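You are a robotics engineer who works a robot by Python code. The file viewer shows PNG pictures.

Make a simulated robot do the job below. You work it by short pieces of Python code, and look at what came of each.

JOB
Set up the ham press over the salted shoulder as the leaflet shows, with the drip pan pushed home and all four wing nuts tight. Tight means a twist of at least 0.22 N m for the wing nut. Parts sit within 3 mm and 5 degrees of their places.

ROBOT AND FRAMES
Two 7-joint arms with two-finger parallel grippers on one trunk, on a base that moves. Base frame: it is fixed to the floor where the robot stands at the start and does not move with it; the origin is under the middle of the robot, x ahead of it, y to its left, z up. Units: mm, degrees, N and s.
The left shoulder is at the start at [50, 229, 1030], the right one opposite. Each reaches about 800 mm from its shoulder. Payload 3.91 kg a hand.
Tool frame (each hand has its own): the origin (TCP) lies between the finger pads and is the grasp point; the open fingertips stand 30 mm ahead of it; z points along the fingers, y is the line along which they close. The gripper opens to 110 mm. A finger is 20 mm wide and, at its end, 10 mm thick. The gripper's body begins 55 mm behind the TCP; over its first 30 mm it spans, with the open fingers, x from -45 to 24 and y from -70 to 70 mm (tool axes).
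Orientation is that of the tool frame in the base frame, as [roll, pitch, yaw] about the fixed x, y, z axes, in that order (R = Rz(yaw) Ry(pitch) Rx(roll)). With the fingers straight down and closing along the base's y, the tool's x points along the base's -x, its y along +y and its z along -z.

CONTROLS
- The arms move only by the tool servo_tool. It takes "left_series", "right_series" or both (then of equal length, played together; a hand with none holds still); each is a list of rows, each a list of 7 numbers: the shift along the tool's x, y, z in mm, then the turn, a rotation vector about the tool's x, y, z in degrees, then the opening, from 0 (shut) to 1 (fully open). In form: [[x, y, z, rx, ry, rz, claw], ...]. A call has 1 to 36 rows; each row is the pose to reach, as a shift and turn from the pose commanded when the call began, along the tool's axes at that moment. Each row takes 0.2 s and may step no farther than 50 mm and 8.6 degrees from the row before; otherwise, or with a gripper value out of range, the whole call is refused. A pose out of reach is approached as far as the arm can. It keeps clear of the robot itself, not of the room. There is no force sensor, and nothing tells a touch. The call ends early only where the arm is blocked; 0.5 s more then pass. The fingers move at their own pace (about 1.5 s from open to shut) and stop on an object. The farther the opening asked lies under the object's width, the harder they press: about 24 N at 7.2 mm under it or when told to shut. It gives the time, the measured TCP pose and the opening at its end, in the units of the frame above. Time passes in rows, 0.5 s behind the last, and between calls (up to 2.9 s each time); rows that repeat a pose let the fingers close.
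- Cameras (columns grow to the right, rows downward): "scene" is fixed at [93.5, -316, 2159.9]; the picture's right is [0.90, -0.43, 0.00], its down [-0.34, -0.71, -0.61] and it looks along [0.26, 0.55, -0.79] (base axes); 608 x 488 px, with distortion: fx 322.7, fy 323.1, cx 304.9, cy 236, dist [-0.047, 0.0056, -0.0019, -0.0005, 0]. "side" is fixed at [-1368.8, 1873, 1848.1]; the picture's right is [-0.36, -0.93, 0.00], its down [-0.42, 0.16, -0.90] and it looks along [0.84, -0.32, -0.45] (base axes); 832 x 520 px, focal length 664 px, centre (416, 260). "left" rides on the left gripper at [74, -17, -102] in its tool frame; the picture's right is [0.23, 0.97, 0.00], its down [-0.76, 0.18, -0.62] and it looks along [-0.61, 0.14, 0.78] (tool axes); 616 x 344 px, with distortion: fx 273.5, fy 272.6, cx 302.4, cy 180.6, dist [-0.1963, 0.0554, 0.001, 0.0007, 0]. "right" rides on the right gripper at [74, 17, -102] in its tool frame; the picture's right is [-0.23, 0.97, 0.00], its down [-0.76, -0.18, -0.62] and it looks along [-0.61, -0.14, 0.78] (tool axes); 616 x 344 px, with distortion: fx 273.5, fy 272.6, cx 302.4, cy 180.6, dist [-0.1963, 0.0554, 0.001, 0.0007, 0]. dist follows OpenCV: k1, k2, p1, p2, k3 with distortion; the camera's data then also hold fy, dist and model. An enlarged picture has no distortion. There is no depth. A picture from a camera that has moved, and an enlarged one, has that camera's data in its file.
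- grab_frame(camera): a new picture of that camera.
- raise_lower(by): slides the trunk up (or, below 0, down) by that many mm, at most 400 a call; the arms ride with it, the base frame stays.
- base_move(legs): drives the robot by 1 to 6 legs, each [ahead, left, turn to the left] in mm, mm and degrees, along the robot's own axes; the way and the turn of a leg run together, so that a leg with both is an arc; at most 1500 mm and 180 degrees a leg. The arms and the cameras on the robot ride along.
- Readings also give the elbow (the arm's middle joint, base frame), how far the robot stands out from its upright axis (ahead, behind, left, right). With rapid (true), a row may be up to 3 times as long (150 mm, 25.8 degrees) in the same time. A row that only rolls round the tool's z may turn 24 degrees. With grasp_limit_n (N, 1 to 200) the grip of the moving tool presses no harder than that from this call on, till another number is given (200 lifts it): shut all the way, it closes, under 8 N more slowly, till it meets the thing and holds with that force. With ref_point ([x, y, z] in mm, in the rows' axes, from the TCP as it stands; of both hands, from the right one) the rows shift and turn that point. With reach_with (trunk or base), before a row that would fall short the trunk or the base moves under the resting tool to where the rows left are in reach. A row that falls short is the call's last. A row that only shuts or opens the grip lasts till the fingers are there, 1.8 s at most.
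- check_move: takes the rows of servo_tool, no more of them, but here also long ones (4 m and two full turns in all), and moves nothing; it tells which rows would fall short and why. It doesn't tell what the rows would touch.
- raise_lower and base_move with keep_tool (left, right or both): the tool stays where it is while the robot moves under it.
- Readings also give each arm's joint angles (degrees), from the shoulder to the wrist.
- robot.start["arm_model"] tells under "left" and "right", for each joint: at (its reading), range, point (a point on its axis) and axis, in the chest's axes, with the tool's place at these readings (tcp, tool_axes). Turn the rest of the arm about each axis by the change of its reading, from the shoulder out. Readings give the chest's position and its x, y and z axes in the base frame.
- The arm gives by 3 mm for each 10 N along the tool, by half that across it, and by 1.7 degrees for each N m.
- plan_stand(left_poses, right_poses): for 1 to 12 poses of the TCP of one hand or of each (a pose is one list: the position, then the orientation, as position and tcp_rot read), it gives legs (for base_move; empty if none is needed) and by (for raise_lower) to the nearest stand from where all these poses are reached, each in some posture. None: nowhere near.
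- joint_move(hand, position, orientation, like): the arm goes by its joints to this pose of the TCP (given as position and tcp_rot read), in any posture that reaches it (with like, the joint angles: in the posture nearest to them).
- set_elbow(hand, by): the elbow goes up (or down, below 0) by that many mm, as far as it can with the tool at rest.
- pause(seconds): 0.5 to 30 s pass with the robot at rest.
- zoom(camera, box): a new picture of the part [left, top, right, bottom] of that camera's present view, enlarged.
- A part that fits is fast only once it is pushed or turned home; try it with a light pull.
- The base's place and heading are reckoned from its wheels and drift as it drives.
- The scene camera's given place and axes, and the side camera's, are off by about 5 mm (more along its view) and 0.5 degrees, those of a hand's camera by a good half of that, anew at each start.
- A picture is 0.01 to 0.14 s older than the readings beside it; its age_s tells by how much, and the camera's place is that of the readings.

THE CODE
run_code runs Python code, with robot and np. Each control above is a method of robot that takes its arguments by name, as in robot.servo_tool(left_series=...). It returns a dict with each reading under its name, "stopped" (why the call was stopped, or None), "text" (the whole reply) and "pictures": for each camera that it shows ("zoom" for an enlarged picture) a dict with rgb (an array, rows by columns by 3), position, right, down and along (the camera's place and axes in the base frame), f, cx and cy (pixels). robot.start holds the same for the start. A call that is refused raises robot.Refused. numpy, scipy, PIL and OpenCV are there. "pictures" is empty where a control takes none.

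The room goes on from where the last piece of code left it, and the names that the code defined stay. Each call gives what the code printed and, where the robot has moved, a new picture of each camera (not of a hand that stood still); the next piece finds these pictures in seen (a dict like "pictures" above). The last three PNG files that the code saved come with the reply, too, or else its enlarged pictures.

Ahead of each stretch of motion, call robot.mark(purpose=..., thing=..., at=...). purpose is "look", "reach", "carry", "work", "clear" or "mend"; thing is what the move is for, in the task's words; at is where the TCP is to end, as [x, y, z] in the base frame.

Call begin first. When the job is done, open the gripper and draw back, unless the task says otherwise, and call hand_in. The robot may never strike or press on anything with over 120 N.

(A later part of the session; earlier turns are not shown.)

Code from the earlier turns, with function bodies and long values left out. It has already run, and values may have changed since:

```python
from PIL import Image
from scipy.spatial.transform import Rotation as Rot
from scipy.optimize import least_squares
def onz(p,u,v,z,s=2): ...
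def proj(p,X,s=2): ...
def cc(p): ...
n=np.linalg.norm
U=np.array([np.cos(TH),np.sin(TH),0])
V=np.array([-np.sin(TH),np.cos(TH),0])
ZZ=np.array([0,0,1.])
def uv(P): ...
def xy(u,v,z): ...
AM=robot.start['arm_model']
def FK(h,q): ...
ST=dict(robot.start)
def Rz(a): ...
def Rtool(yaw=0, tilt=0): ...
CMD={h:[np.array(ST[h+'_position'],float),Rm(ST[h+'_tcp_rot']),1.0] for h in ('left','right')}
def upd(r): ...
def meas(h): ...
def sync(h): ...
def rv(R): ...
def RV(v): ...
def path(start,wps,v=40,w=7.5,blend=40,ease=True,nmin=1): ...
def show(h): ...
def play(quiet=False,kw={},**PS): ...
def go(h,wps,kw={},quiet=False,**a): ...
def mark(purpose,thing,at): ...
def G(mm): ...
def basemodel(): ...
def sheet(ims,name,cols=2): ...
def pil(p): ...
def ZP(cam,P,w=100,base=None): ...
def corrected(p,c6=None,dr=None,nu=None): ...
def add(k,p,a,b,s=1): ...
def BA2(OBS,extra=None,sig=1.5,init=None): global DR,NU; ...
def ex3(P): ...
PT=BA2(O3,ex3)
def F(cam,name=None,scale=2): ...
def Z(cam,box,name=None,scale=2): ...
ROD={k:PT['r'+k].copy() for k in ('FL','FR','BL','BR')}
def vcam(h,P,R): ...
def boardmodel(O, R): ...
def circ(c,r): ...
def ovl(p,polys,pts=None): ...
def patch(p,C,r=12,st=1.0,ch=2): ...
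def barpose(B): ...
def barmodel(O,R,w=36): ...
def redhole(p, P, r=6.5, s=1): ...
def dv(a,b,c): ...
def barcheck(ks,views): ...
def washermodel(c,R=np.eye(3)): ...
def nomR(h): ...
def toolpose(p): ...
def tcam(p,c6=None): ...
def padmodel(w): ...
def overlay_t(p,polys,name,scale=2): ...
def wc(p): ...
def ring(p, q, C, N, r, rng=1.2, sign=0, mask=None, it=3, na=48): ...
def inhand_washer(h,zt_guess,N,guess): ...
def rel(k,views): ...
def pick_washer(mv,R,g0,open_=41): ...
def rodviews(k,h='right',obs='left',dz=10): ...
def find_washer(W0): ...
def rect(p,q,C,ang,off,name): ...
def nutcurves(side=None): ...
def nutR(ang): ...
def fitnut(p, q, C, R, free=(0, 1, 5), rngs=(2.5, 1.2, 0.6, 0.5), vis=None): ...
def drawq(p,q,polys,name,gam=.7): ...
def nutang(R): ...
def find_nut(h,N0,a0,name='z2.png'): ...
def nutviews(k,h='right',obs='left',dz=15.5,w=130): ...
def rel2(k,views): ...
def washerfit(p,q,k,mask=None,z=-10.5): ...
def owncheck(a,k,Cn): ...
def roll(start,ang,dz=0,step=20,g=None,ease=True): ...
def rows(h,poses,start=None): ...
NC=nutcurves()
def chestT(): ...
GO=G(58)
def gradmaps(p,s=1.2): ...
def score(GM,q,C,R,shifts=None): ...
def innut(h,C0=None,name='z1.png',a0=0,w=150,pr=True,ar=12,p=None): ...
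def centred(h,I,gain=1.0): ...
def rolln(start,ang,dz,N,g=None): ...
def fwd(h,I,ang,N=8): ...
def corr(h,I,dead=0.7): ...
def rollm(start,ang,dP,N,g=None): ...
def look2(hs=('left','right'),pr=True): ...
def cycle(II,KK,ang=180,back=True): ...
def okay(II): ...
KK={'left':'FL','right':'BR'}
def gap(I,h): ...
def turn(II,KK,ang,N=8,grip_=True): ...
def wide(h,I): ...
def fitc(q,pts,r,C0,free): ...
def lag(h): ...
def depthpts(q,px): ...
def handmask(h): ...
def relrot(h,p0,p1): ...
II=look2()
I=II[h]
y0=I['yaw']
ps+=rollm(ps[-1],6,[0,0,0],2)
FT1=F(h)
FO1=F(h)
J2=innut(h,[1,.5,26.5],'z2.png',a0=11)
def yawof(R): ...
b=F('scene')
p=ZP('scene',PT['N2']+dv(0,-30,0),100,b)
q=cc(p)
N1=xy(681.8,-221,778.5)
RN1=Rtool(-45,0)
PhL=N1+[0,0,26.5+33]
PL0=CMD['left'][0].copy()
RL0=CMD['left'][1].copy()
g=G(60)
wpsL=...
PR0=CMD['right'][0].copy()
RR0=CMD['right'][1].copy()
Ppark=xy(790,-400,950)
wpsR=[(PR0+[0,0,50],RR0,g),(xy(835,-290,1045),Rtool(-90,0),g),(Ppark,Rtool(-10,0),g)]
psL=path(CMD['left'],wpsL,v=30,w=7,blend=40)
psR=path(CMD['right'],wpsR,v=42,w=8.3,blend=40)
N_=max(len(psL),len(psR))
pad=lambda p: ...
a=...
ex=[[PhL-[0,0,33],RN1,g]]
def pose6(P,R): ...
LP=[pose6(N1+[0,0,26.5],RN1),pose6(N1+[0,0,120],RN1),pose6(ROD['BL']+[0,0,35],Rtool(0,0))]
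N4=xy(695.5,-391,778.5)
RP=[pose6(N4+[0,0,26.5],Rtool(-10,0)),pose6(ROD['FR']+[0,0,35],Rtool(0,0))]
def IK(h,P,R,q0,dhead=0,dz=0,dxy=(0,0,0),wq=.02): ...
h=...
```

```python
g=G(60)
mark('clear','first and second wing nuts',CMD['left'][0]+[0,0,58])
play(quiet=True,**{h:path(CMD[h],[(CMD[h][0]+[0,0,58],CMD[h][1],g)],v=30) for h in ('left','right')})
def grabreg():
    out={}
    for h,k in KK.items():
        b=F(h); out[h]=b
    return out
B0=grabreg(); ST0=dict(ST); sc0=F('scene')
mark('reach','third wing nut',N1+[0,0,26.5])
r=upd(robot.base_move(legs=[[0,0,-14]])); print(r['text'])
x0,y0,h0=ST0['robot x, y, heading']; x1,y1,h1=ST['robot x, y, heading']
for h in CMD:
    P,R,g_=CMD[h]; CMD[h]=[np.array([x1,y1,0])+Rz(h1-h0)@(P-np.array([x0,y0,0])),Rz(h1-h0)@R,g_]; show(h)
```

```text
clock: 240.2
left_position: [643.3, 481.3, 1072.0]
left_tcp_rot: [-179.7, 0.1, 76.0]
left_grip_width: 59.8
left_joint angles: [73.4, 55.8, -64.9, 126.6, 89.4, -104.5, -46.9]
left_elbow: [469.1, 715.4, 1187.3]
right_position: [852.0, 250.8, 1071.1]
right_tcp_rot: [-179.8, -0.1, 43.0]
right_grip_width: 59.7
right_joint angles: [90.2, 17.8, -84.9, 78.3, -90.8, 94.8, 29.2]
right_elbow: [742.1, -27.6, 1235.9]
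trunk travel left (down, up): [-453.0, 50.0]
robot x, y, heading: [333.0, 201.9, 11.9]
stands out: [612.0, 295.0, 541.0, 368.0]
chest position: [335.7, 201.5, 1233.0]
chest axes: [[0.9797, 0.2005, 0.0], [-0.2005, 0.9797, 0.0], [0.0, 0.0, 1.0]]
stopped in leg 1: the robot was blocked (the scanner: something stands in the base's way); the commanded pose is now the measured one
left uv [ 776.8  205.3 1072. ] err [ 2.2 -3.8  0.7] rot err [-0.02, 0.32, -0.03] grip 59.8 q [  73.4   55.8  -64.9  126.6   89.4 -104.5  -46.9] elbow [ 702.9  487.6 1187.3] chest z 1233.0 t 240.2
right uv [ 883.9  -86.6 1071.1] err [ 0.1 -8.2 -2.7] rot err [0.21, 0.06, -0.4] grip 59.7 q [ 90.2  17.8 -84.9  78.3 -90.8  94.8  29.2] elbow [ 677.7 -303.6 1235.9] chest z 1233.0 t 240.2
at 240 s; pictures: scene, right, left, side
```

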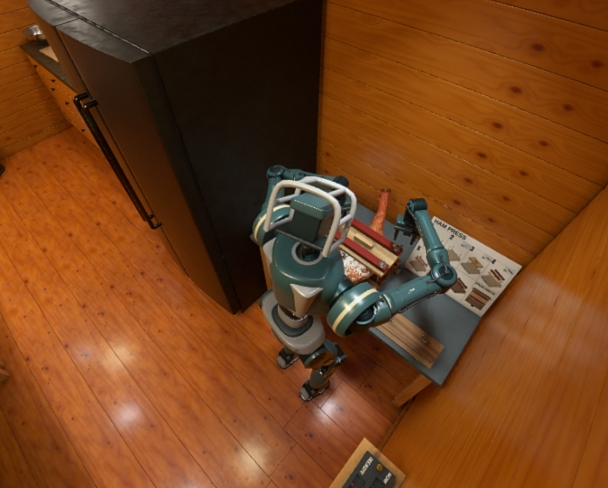

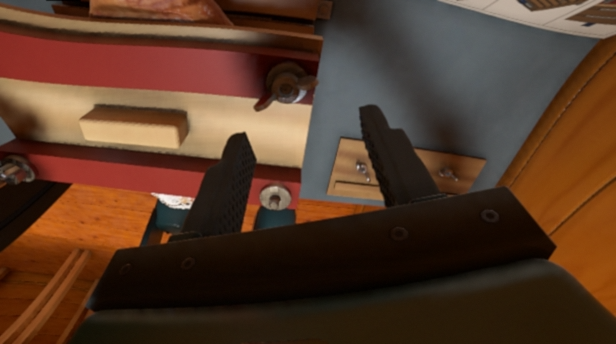

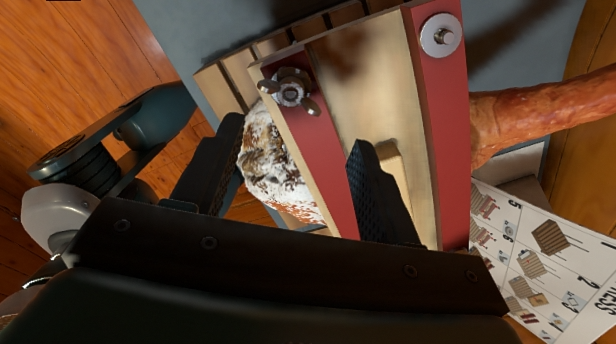

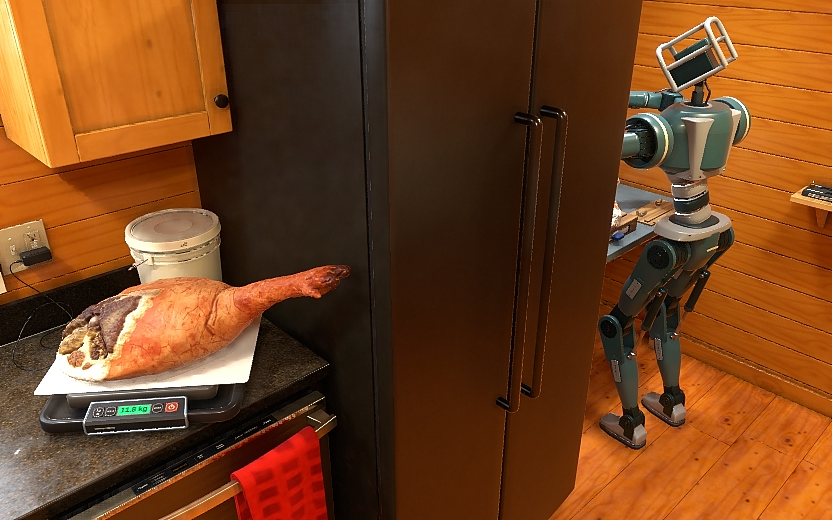

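```python
for h in CMD: sync(h)
print({h:CMD[h][2] for h in CMD})
dxy=np.array(ST['chest axes'][0])*-58
for h,P,R,q0 in (('left',N1+[0,0,26.5],RN1,[60,-10,-90,50,70,-70,40]),('left',N1+[0,0,200],RN1,[70,-10,-90,50,80,-70,40]),('left',ROD['BL']+[0,0,35],Rtool(0,0),ST['left_joint angles']),('right',N4+[0,0,26.5],Rtool(-10,0),[63,72,-106,105,-110,55,-140]),('right',ROD['FR']+[0,0,35],Rtool(0,0),[88,29,-97,109,-94,82,-110]),('right',ROD['BR']+[0,0,35],Rtool(0,0),[88,29,-97,109,-94,82,-110])):
    q_,e_,W=IK(h,P,R,q0,-10.5,0,dxy); print(h,np.round(q_),round(e_,1),'elbow',uv(W[3]).round(),'sh',uv(W[1]).round())
ST0=dict(ST)
mark('reach','third wing nut',N1+[0,0,26.5])
r=upd(robot.base_move(legs=[[-25,0,0],[-35,0,-10.5]])); print(r['text'])
```

```text
{'left': np.float64(0.5454545454545454), 'right': np.float64(0.5454545454545454)}
left [ 60. -21. -94.  39.  67. -73.  41.] 0.0 elbow [ 641.   61. 1090.] sh [ 458.  268. 1233.]
left [ 81. -13. -91.  63.  82. -87.  52.] 0.0 elbow [ 700.   78. 1188.] sh [ 458.  268. 1233.]
left [ 70.  59. -67.  97.  80. -96.  56.] 0.0 elbow [ 705.  449. 1180.] sh [ 458.  268. 1233.]
right [  67.   43.  -99.   71.  -99.   62. -159.] 0.0 elbow [ 432. -422. 1137.] sh [ 295. -160. 1233.]
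right [  90.    9.  -94.   83.  -90.   86. -127.] 0.0 elbow [ 573. -297. 1230.] sh [ 295. -160. 1233.]
right [  88.  -15.  -93.   30.  -89.   87. -156.] 0.1 elbow [ 605. -174. 1222.] sh [ 295. -160. 1233.]
clock: 242.1
left_position: [628.3, 409.5, 1072.5]
left_tcp_rot: [-179.7, 0.1, 65.4]
left_grip_width: 59.8
left_joint angles: [73.4, 55.8, -64.9, 126.6, 89.4, -104.5, -46.9]
left_elbow: [498.5, 669.2, 1187.2]
right_position: [791.4, 148.2, 1071.8]
right_tcp_rot: [-179.8, -0.3, 32.2]
right_grip_width: 59.7
right_joint angles: [90.2, 17.8, -84.9, 78.3, -90.8, 94.8, 29.2]
right_elbow: [632.4, -104.0, 1234.8]
trunk travel left (down, up): [-453.0, 50.0]
robot x, y, heading: [273.3, 191.0, 0.8]
stands out: [612.0, 295.0, 541.0, 369.0]
chest position: [274.2, 192.0, 1233.0]
chest axes: [[0.9998, 0.0175, 0.0002], [-0.0175, 0.9998, 0.0003], [-0.0002, -0.0003, 1.0]]
at 242 s; pictures: scene, right, left, side
```

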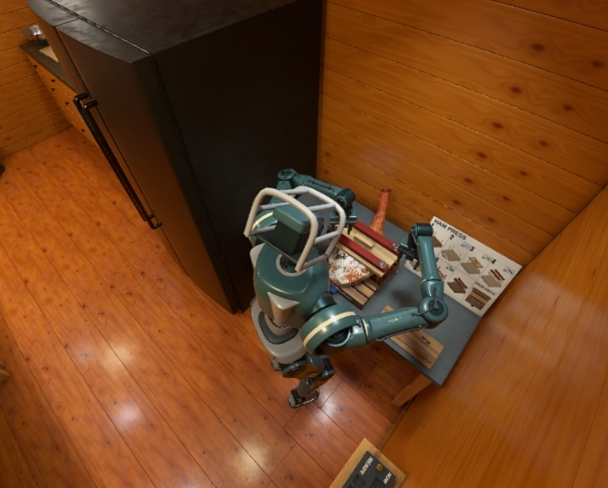

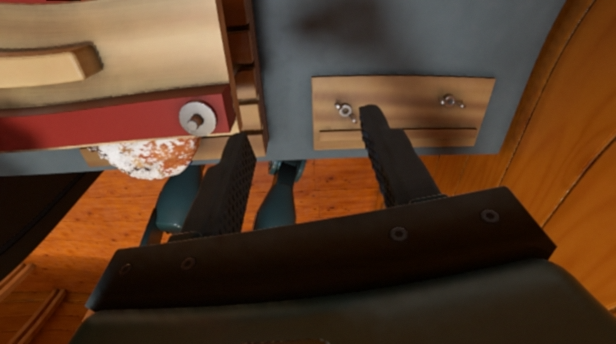

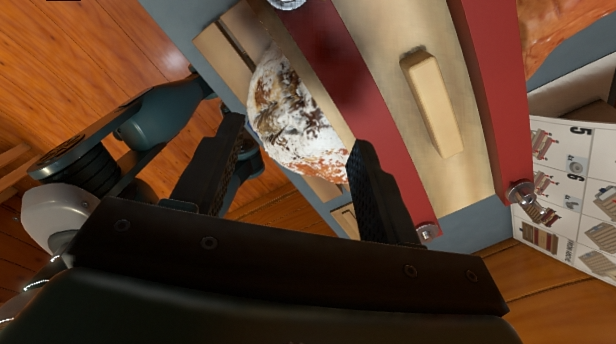

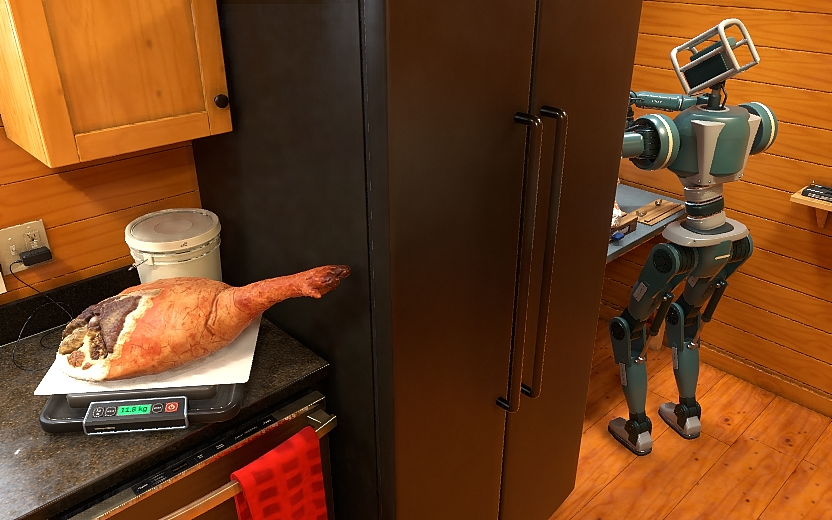

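```python
A0=np.array(ST0['chest axes']); A1=np.array(ST['chest axes']); dh=np.degrees(np.arctan2(A1[0,1],A1[0,0])-np.arctan2(A0[0,1],A0[0,0])); print(dh)
for h in CMD:
    Rold=Rz(dh)@CMD[h][1]; P,R=meas(h); CMD[h]=[P,Rold@RV(rv(Rold.T@R)/2),CMD[h][2]]; print(h,uv(P),yawof(R),uv(CMD[h][1][:,2]*57.3))
b=F('right'); ims=[]
p=ZP('right',ROD['FR']-[0,0,8],110,b); q=wc(p); Wf,rr,res=ring(p,q,ROD['FR']-[0,0,10.5],ZZ,15.8,rng=4); Wf,rr,res=ring(p,q,Wf,ZZ,15.8,rng=1.2); print('FR washer',uv(Wf-ROD['FR']),rr,res); drawq(p,q,[circ(Wf,15.8),circ(Wf+[0,0,10.5],4)],'z1.png')
def findw(p,q,C0,a0,ar=4):
    GM=gradmaps(p,1.6); S=np.array([[a,b] for a in range(-60,61,2) for b in range(-60,61,2)],float); best=(-1,)
    for a in np.arange(a0-ar,a0+ar+.1,2):
        sc=score(GM,q,C0,nutR(a),S); k=np.argmax(sc)
        if sc[k]>best[0]: best=(sc[k],a,S[k])
    x=proj(q,C0,1)+best[2]; C=onz(q,x[0],x[1],C0[2],1)
    return fitnut(p,q,C,nutR(best[1]),rngs=(1,.6,.5))
for k,C0,a0,nm in (('N1',N1,45,'z2.png'),('N4',N4,80,'z3.png')):
    p=ZP('right',C0+[0,0,4],80,b); q=wc(p); C,R,res=findw(p,q,C0,a0); print(k,uv(C),uv(C-C0),nutang(R),res); drawq(p,q,[C+c@R.T for c in NC],nm)
```

```text
-10.563352521242772
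left [ 736.   144.3 1072.5] -136.6 [ -0.3   0.1 -57.3]
right [ 789.3 -159.1 1071.8] -169.8 [  0.2   0.2 -57.3]
FR washer [ -1.1   1.3 -10.5] 15.725694923485522 0.07430507651447904
N1 [ 679.8 -219.5  778.5] [-2.   1.5  0. ] 46.76817395445267 0.07978615054143796
N4 [ 694.1 -390.6  778.5] [-1.4  0.4  0. ] 80.78404347466001 0.0753073121800933
at 242 s; pictures: z1.png, z2.png, z3.png
```

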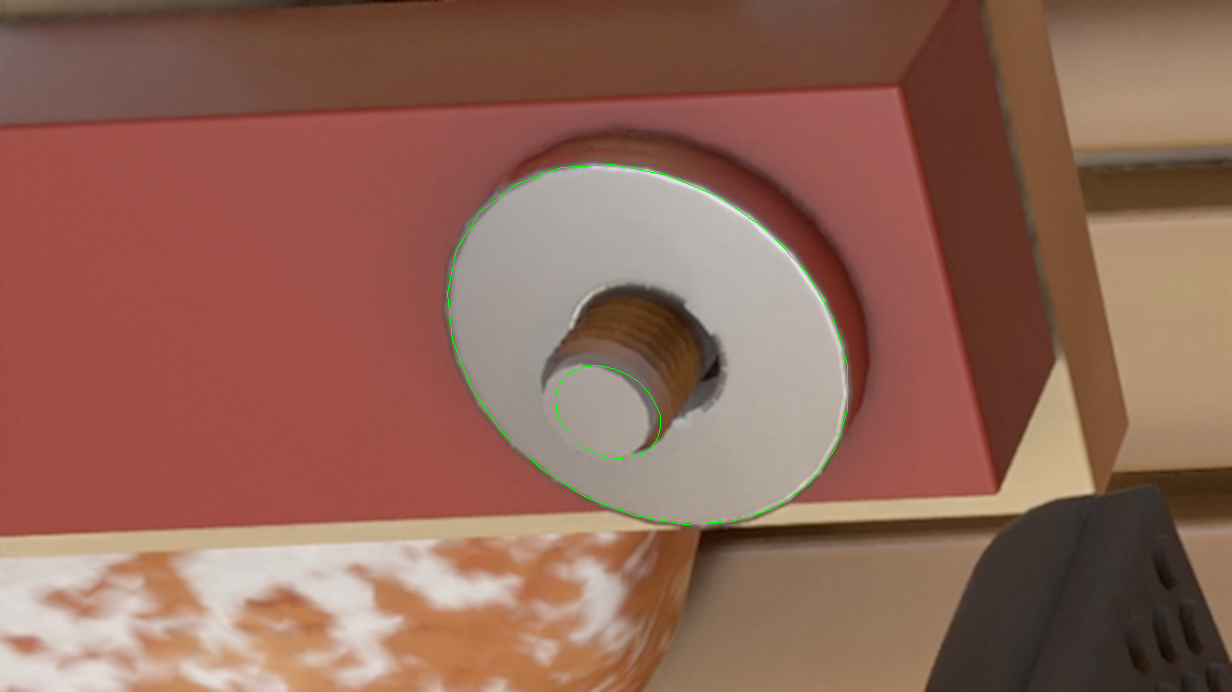

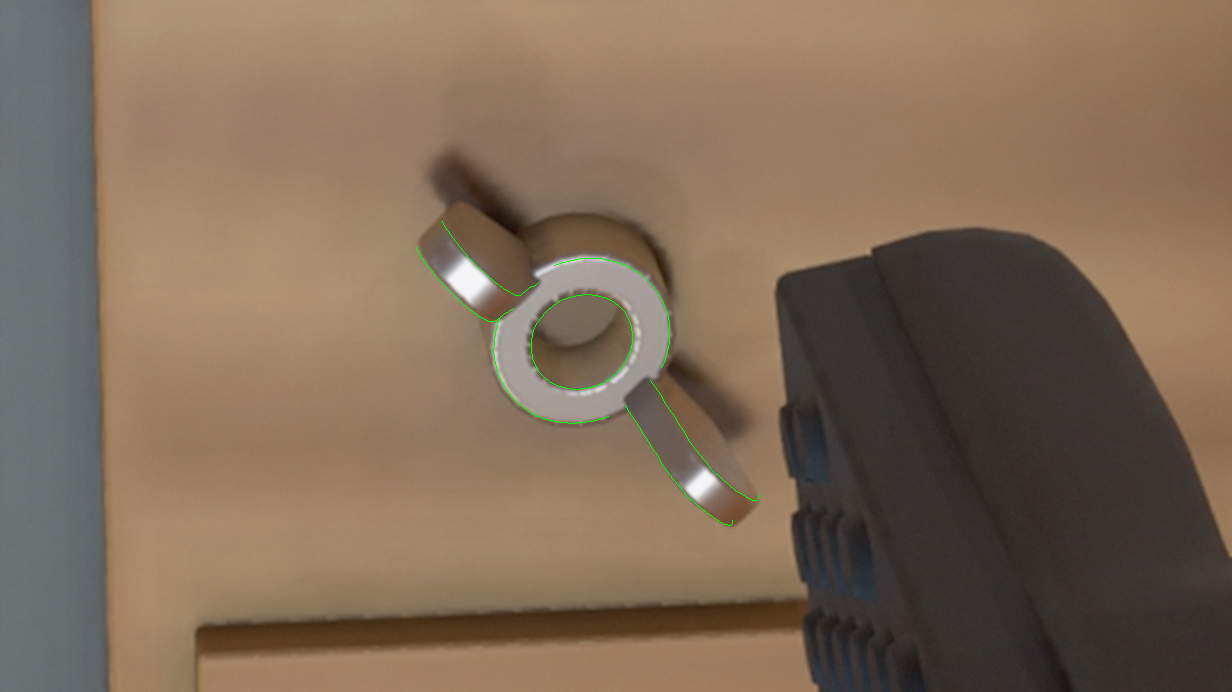

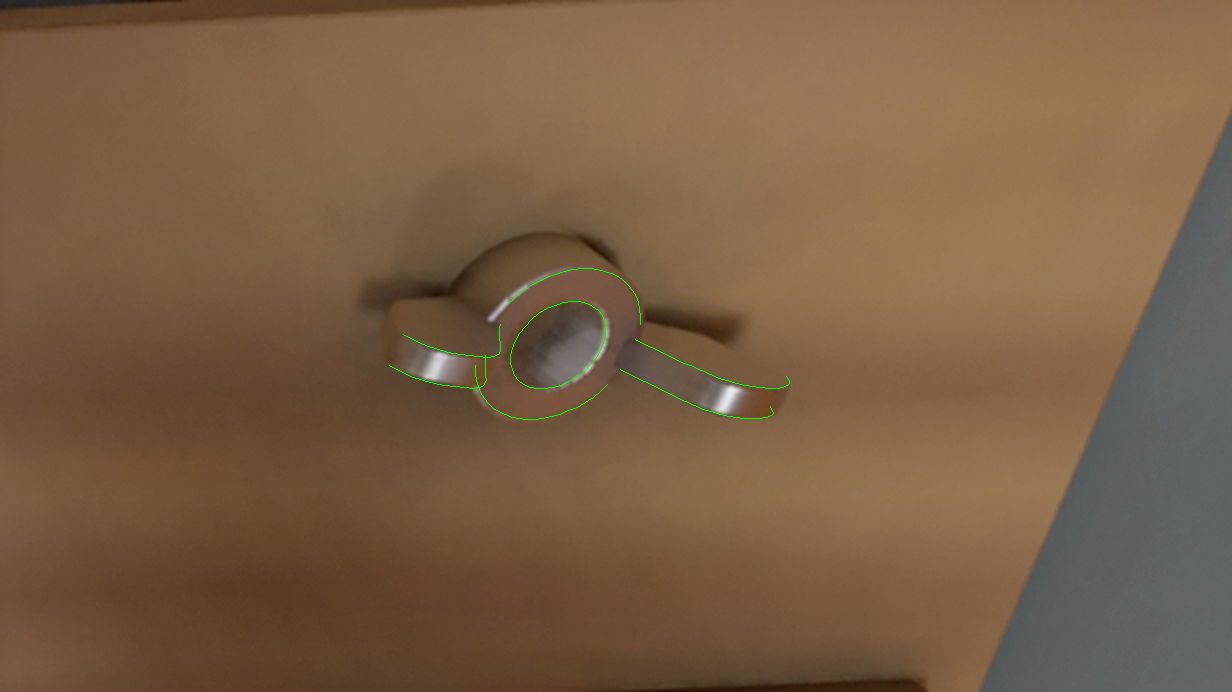

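```python
dreg=dv(-1.0,1.0,0)
ROD={k:ROD[k]+dreg for k in ROD}; N1=xy(680.5,-220,778.5); N4=xy(694.5,-390.6,778.5)
RN1=Rtool(-43.7,0); PhL=N1+[0,0,26.5+33]; g=G(60)
wpsL=[(xy(705,-20,1055),Rtool(-98,0),g),(xy(684,-185,1000),Rtool(-58,0),g),(PhL+[0,0,50],RN1,g),(PhL,RN1,g)]
Ppark=xy(785,-400,950); RN4=Rtool(-9.5,0)
wpsR=[(xy(800,-395,1050),Rtool(-110,0),g),(Ppark,RN4,g)]
psL=path(CMD['left'],wpsL,v=28,w=7,blend=40); psR=path(CMD['right'],wpsR,v=42,w=8.3,blend=40); print(len(psL),len(psR))
N_=max(len(psL),len(psR)); pad=lambda p:p+[p[-1]]*(N_-len(p))
for i,(a,b_) in enumerate(zip(pad(psL),pad(psR))):
    if i%2==0: print(i,uv(a[0]).round(),round(yawof(a[1])),uv(b_[0]).round(),round(yawof(b_[1])),round(n((a[0]-b_[0])[:2])))
ex=[[PhL-[0,0,35],RN1,g]]
print(robot.check_move(left_series=rows('left',pad(psL)+ex),right_series=rows('right',pad(psR)+[psR[-1]]))['text'])
```

```text
20 21
0 [ 733.  131. 1071.] -133 [ 790. -175. 1070.] -166 311
2 [ 723.   78. 1065.] -121 [ 793. -240. 1064.] -149 326
4 [ 713.   24. 1060.] -108 [ 796. -305. 1058.] -133 340
6 [ 704.  -28. 1051.] -96 [ 799. -366. 1052.] -116 351
8 [ 697.  -80. 1035.] -83 [ 798. -388. 1039.] -100 324
10 [ 691. -131. 1018.] -71 [ 796. -395. 1023.] -83 284
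12 [ 685. -179.  993.] -59 [ 794. -397. 1007.] -67 244
14 [ 682. -202.  945.] -51 [ 791. -398.  991.] -51 224
16 [ 681. -217.  892.] -45 [ 789. -399.  975.] -34 212
18 [ 680. -220.  846.] -44 [ 786. -400.  958.] -18 208
20 [ 680. -220.  838.] -44 [ 785. -400.  950.] -9 208
every row is in reach
at 242 s; pictures: scene, side
```

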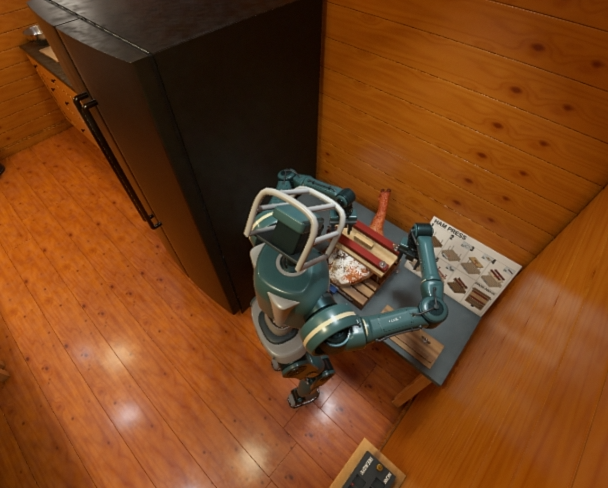

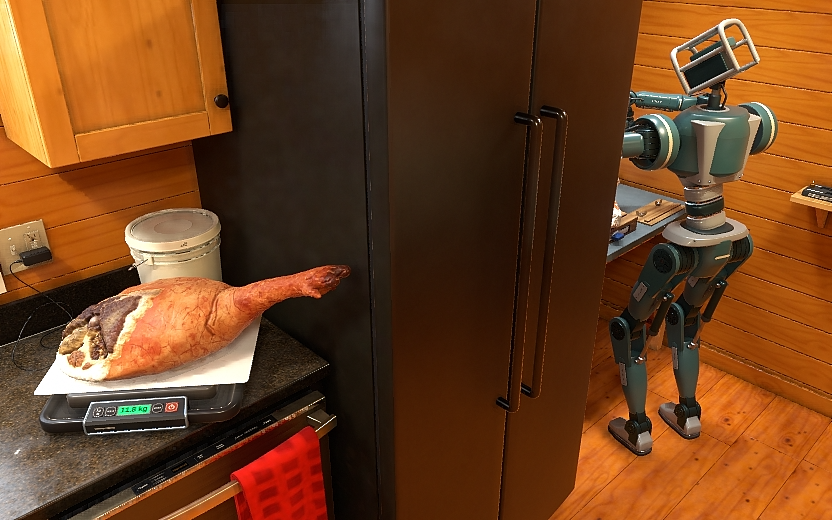

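```python
mark('reach','third wing nut',PhL)
play(left=psL,right=psR)
def find_nut(h,N0,a0,name='z2.png'):
    b=F(h); p=ZP(h,N0+[0,0,5],140,b); q=wc(p); C,R,res=findw(p,q,N0,a0); Pt,Rt=toolpose(p)
    C2,R2,res2=fitnut(p,q,C,R,free=range(6),rngs=(.6,.5,.4))
    drawq(p,q,[C+c@R.T for c in NC],name)
    print('nut',uv(C),round(nutang(R),1),round(res,3),'from TCP',uv(C-Pt),'| 6dof',uv(C2-Pt),round(nutang(R2),1),uv(R2[:,2]*57.3),round(res2,3))
    return C-Pt,nutang(R),C2-Pt
dN,aN,dN2=find_nut('left',N1,46)
```

```text
left uv [ 679.4 -220.9  838.1] err [-1.1 -0.9  0.1] rot err [-0.22, -0.02, 0.1] grip 59.8 q [ 62.1 -18.4 -89.8  45.9  64.4 -78.2  44.1] elbow [ 651.1   72.8 1096.1] chest z 1233.5 t 246.6
right uv [ 784.3 -400.6  948.4] err [-0.7 -0.6 -1.6] rot err [-0.14, 0.17, -0.1] grip 59.7 q [  79.9   32.6  -88.9   55.8  -94.7   81.9 -168. ] elbow [ 486.5 -390.4 1184.5] chest z 1233.5 t 246.6
nut [ 683.2 -219.4  778.5] 46.9 0.066 from TCP [  2.3   0.7 -60.6] | 6dof [  1.6   1.  -58.6] 46.7 [-1.5  1.6 57.3] 0.039
at 247 s; pictures: scene, right, left, side, z2.png
```

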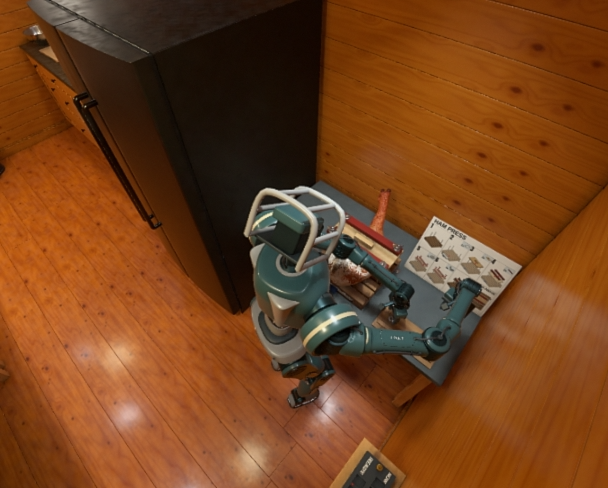

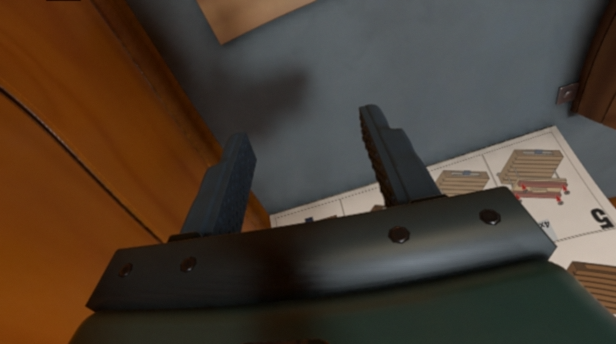

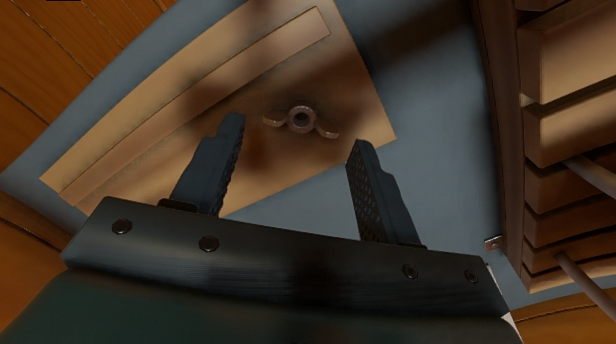

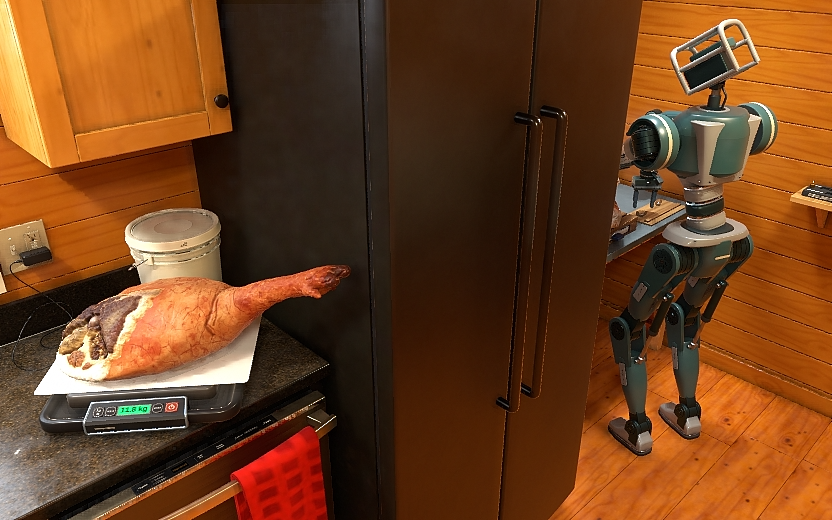

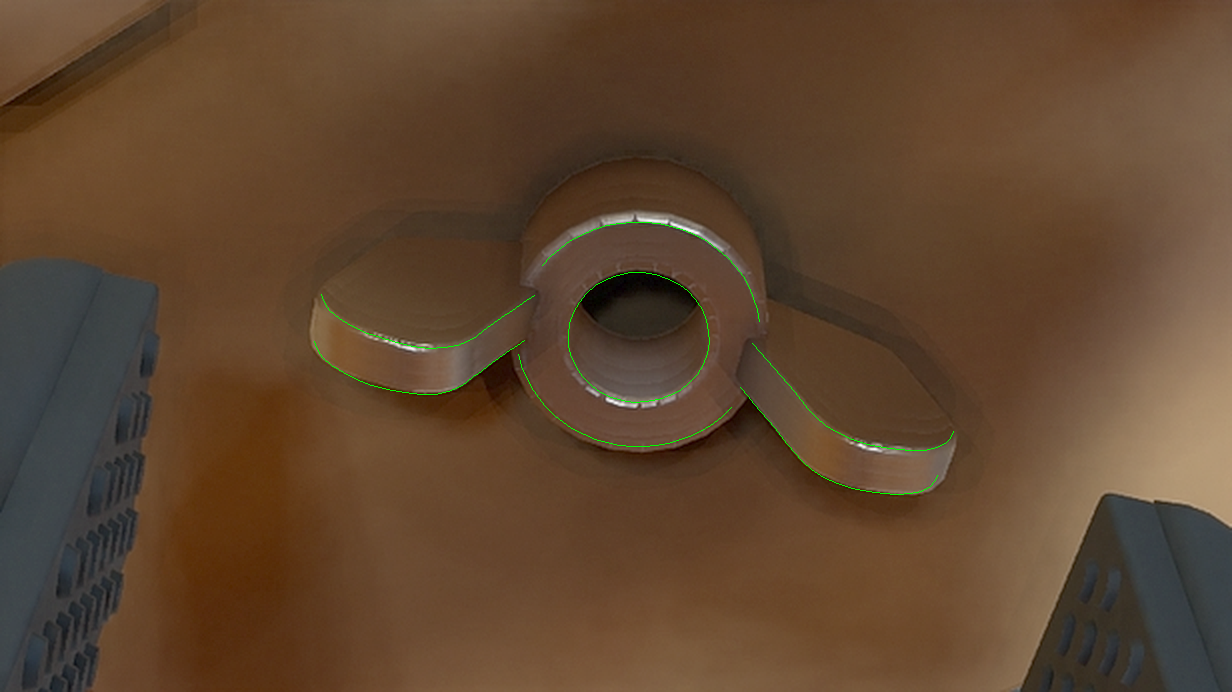

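```python
RN1=Rtool(aN-90,0)
mv=(dN+dN2)/2-RN1@np.array([0.8,0,26.5])
go('left',[(CMD['left'][0]+mv,RN1,G(57))],v=18)
I=innut('left',[0.8,0,26.5])
```

```text
left uv [ 682.2 -220.9  805.3] err [-0.8 -1.1  0.4] rot err [-0.19, 0.07, -0.18] grip 57.3 q [ 58.8 -21.2 -90.4  37.4  63.1 -74.   40.3] elbow [ 632.6   61.7 1086.3] chest z 1233.5 t 247.8
left nut: 3dof [1.1, -0.6, 26.5] 4dof [1.7, -0.7, 25.3] yaw -0.1 res 0.063 | 6dof [1.5, -0.7, 25.4] [0.1, -2.0, 0.4] sc 0.36
at 248 s; pictures: scene, left, side, z1.png
```

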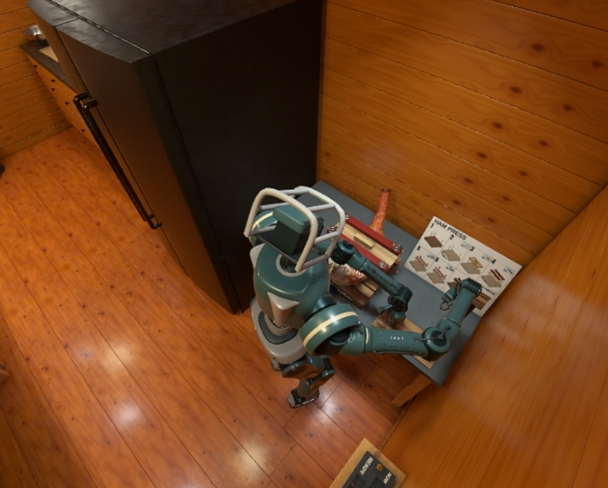

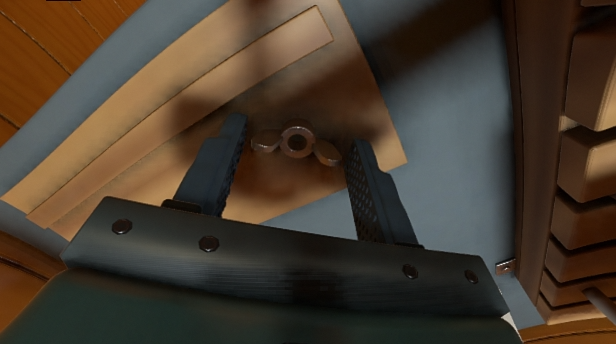

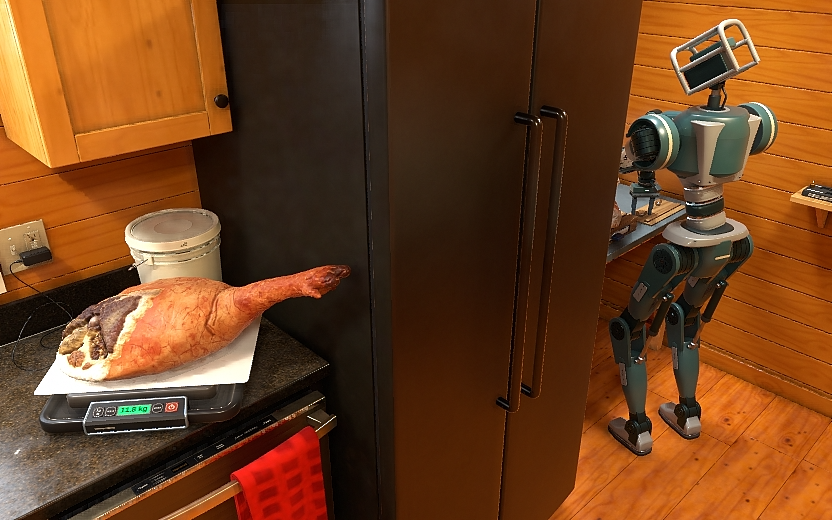

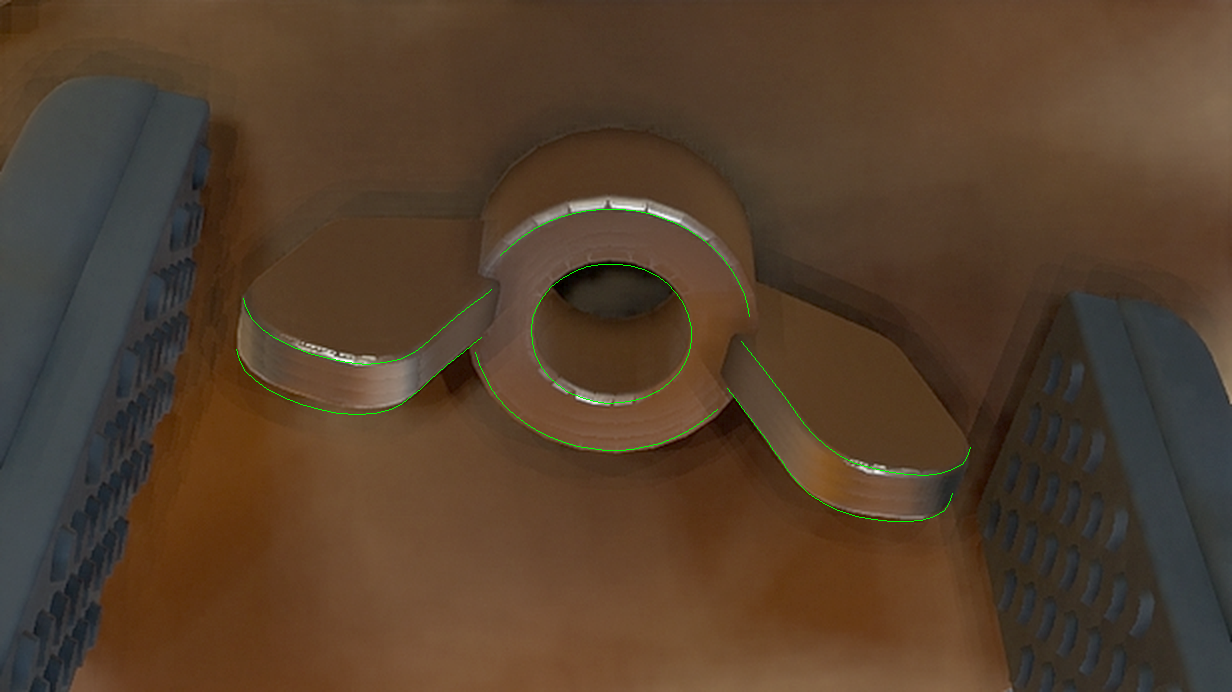

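```python
play(left=[[CMD['left'][0]+RN1@np.array([0.4,-0.5,0]),RN1,G(56)],[CMD['left'][0]+RN1@np.array([0.4,-0.5,0]),RN1,0.]])
IrefL=innut('left',[0.8,0,26])
CnL=(IrefL['C']+IrefL['C6']+IrefL['C3'])/3; print(CnL)
RplL=Rtool(90,0); PhL=ROD['BL']+[0,0,16.0]-RplL@CnL; P0=CMD['left'][0].copy()
wpsL=[(P0+dv(2,12,195),Rtool(-15,0),0.),(xy(720,-40,1066),Rtool(18,0),0.),(PhL+dv(-8,-10,42),Rtool(82,0),0.),(PhL,RplL,0.)]
psL=path(CMD['left'],wpsL,v=40,w=8.2,blend=45)
PhR=N4+[0,0,26.5+33]
psR=[list(CMD['right'])]*8+path(CMD['right'],[(PhR+dv(8,0,55),RN4,g),(PhR,RN4,g)],v=25,blend=30)
N_=max(len(psL),len(psR)); print(len(psL),len(psR))
print(robot.check_move(left_series=rows('left',pad(psL)),right_series=rows('right',pad(psR)))['text'])
for y_ in (0,10,20,30):
    q=vcam('right',ROD['FR']+[0,0,42],Rtool(y_,0)); print(y_,proj(q,ROD['BL'],1).round())
```

```text
left uv [ 681.1 -219.9  805.8] err [-1.2 -0.1  0.9] rot err [-0.19, 0.07, -0.18] grip 47.2 q [ 58.8 -20.9 -90.4  38.1  63.  -74.1  40.6] elbow [ 634.5   65.8 1086. ] chest z 1233.5 t 249.0
left nut: 3dof [0.5, 0.0, 26.0] 4dof [1.4, -0.1, 24.3] yaw 0.5 res 0.065 | 6dof [0.6, -0.0, 25.6] [0.5, -2.0, 0.7] sc 0.36
[ 0.8 -0.1 25.3]
20 16
every row is in reach
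0 [682. 187.]
10 [599. 227.]
20 [548. 256.]
30 [505. 280.]
at 249 s; pictures: scene, left, side, z1.png
```

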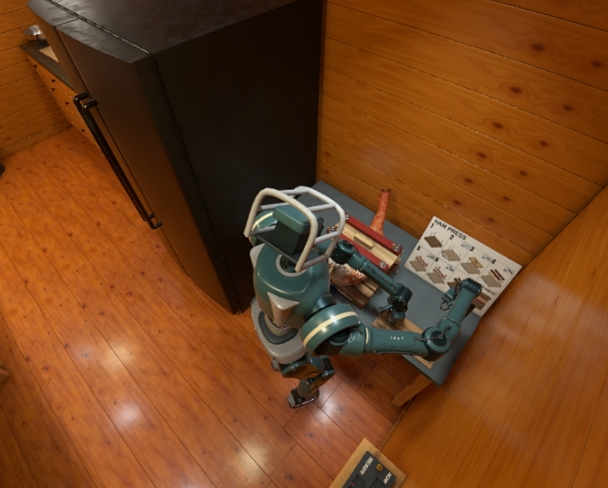

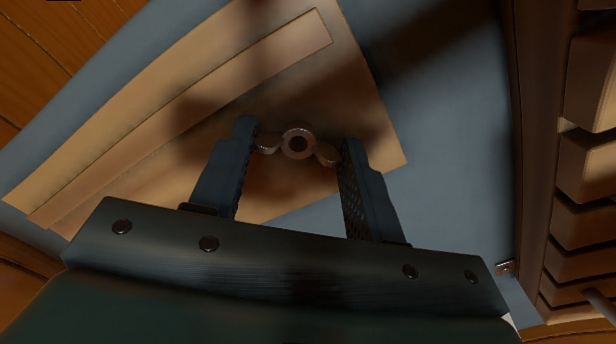

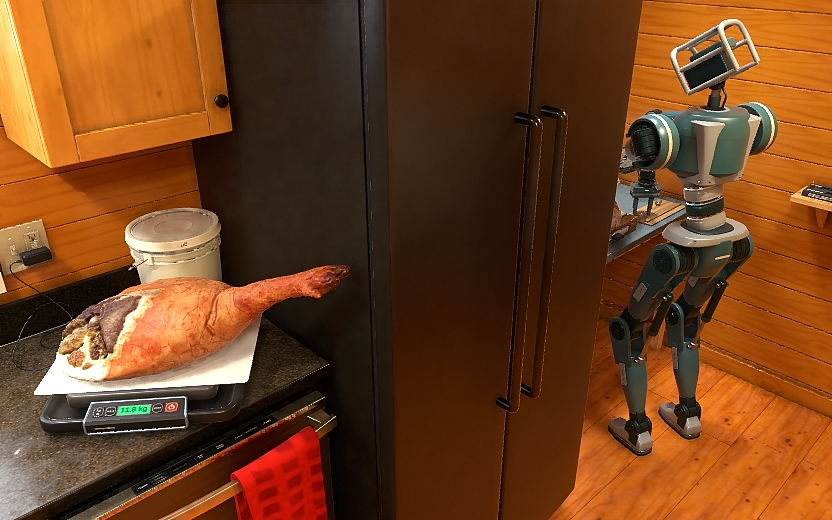

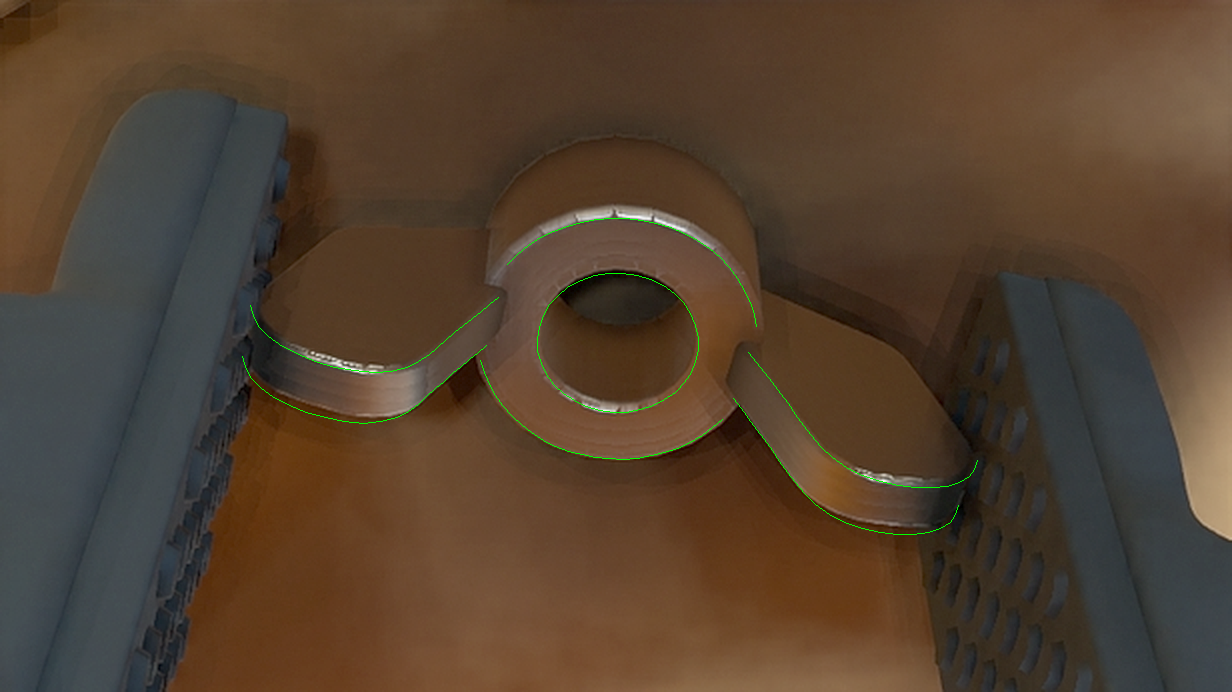

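```python
CnL=np.array([0.5,0,26.0])
PhL=ROD['BL']+[0,0,17.5]-RplL@CnL
wpsL[2]=(PhL+dv(-8,-10,42),Rtool(82,0),0.); wpsL[3]=(PhL,RplL,0.)
psL=path(CMD['left'],wpsL,v=40,w=8.2,blend=45)
mark('carry','third wing nut',PhL)
play(left=psL,right=psR)
dN,aN,dN2=find_nut('right',N4,80.5)
```

```text
left uv [ 886.9  214.8 1025.5] err [-0.3  0.4 -1.8] rot err [-0.26, 0.11, -0.1] grip 47.2 q [ 77.2  60.3 -75.2  96.4  84.3 -94.1 146. ] elbow [ 706.6  456.  1194.8] chest z 1229.1 t 253.4
right uv [ 695.6 -389.8  838.3] err [1.1 0.8 0.3] rot err [-0.14, 0.17, -0.3] grip 59.7 q [  68.8   44.9  -93.7   74.8 -100.2   68.3 -158.9] elbow [ 421.4 -422.3 1140.8] chest z 1229.1 t 253.4
nut [ 696.2 -389.9  778.5] 80.6 0.059 from TCP [  0.7   0.2 -59.5] | 6dof [  0.1   0.5 -57.7] 80.2 [-1.7  1.  57.3] 0.038
at 253 s; pictures: scene, right, left, side, z2.png
```

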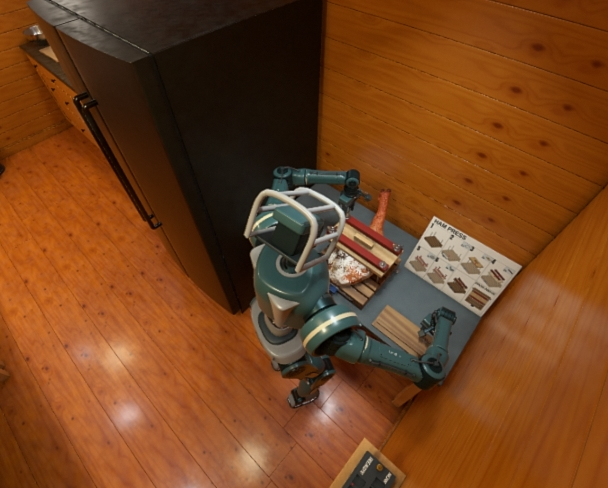

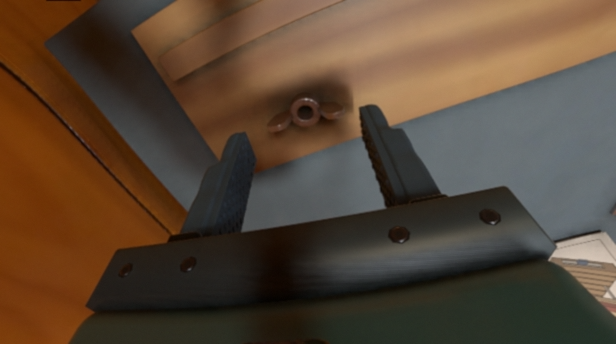

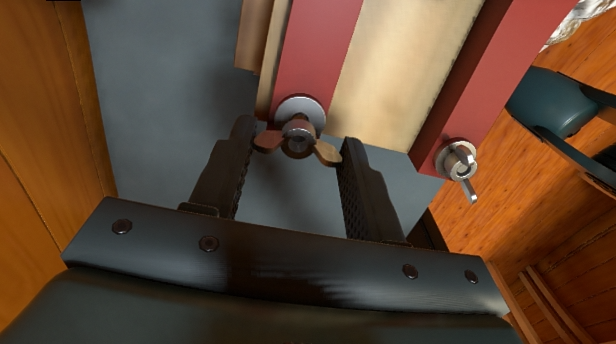

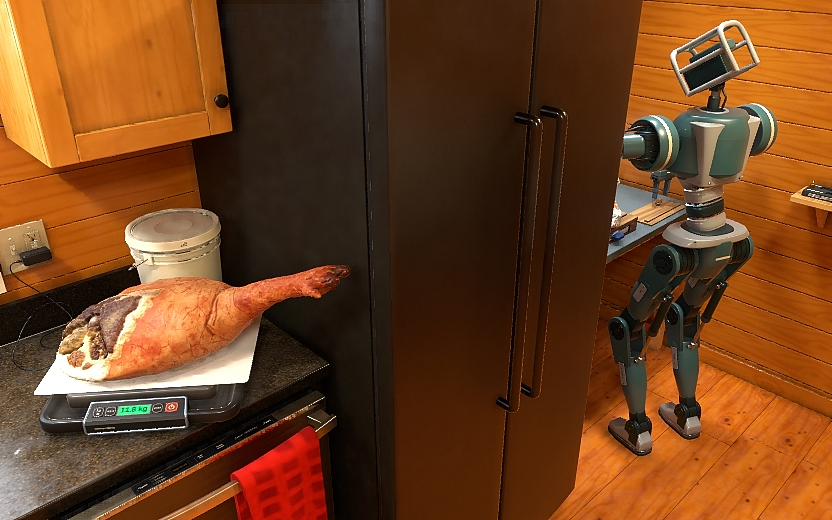

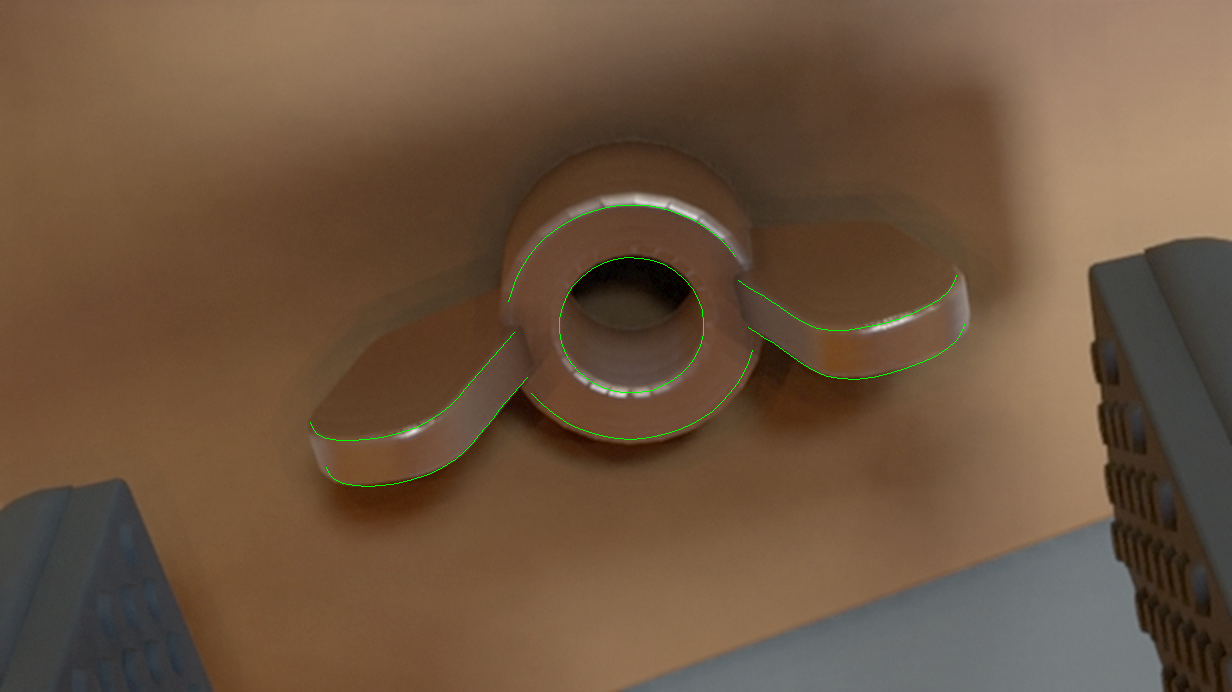

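```python
RN4=Rtool(aN-90,0)
mv=(dN+dN2)/2-RN4@np.array([1.0,0,26.5])
mark('reach','fourth wing nut',CMD['right'][0]+mv)
go('right',[(CMD['right'][0]+mv,RN4,G(57))],v=18)
I=innut('right',[1.0,0,26.5])
```

```text
right uv [ 695.  -391.3  805.2] err [-0.8 -0.8 -0.7] rot err [0.05, 0.22, 0.04] grip 57.1 q [  65.5   42.3  -94.2   69.8 -100.7   64.8 -161. ] elbow [ 427.8 -419.2 1126. ] chest z 1229.1 t 254.5
right nut: 3dof [-1.1, 0.6, 26.5] 4dof [0.4, 0.9, 23.5] yaw -0.1 res 0.070 | 6dof [-0.0, 0.8, 24.2] [0.0, -1.9, -0.3] sc 0.37
at 255 s; pictures: scene, right, side, z1.png
```

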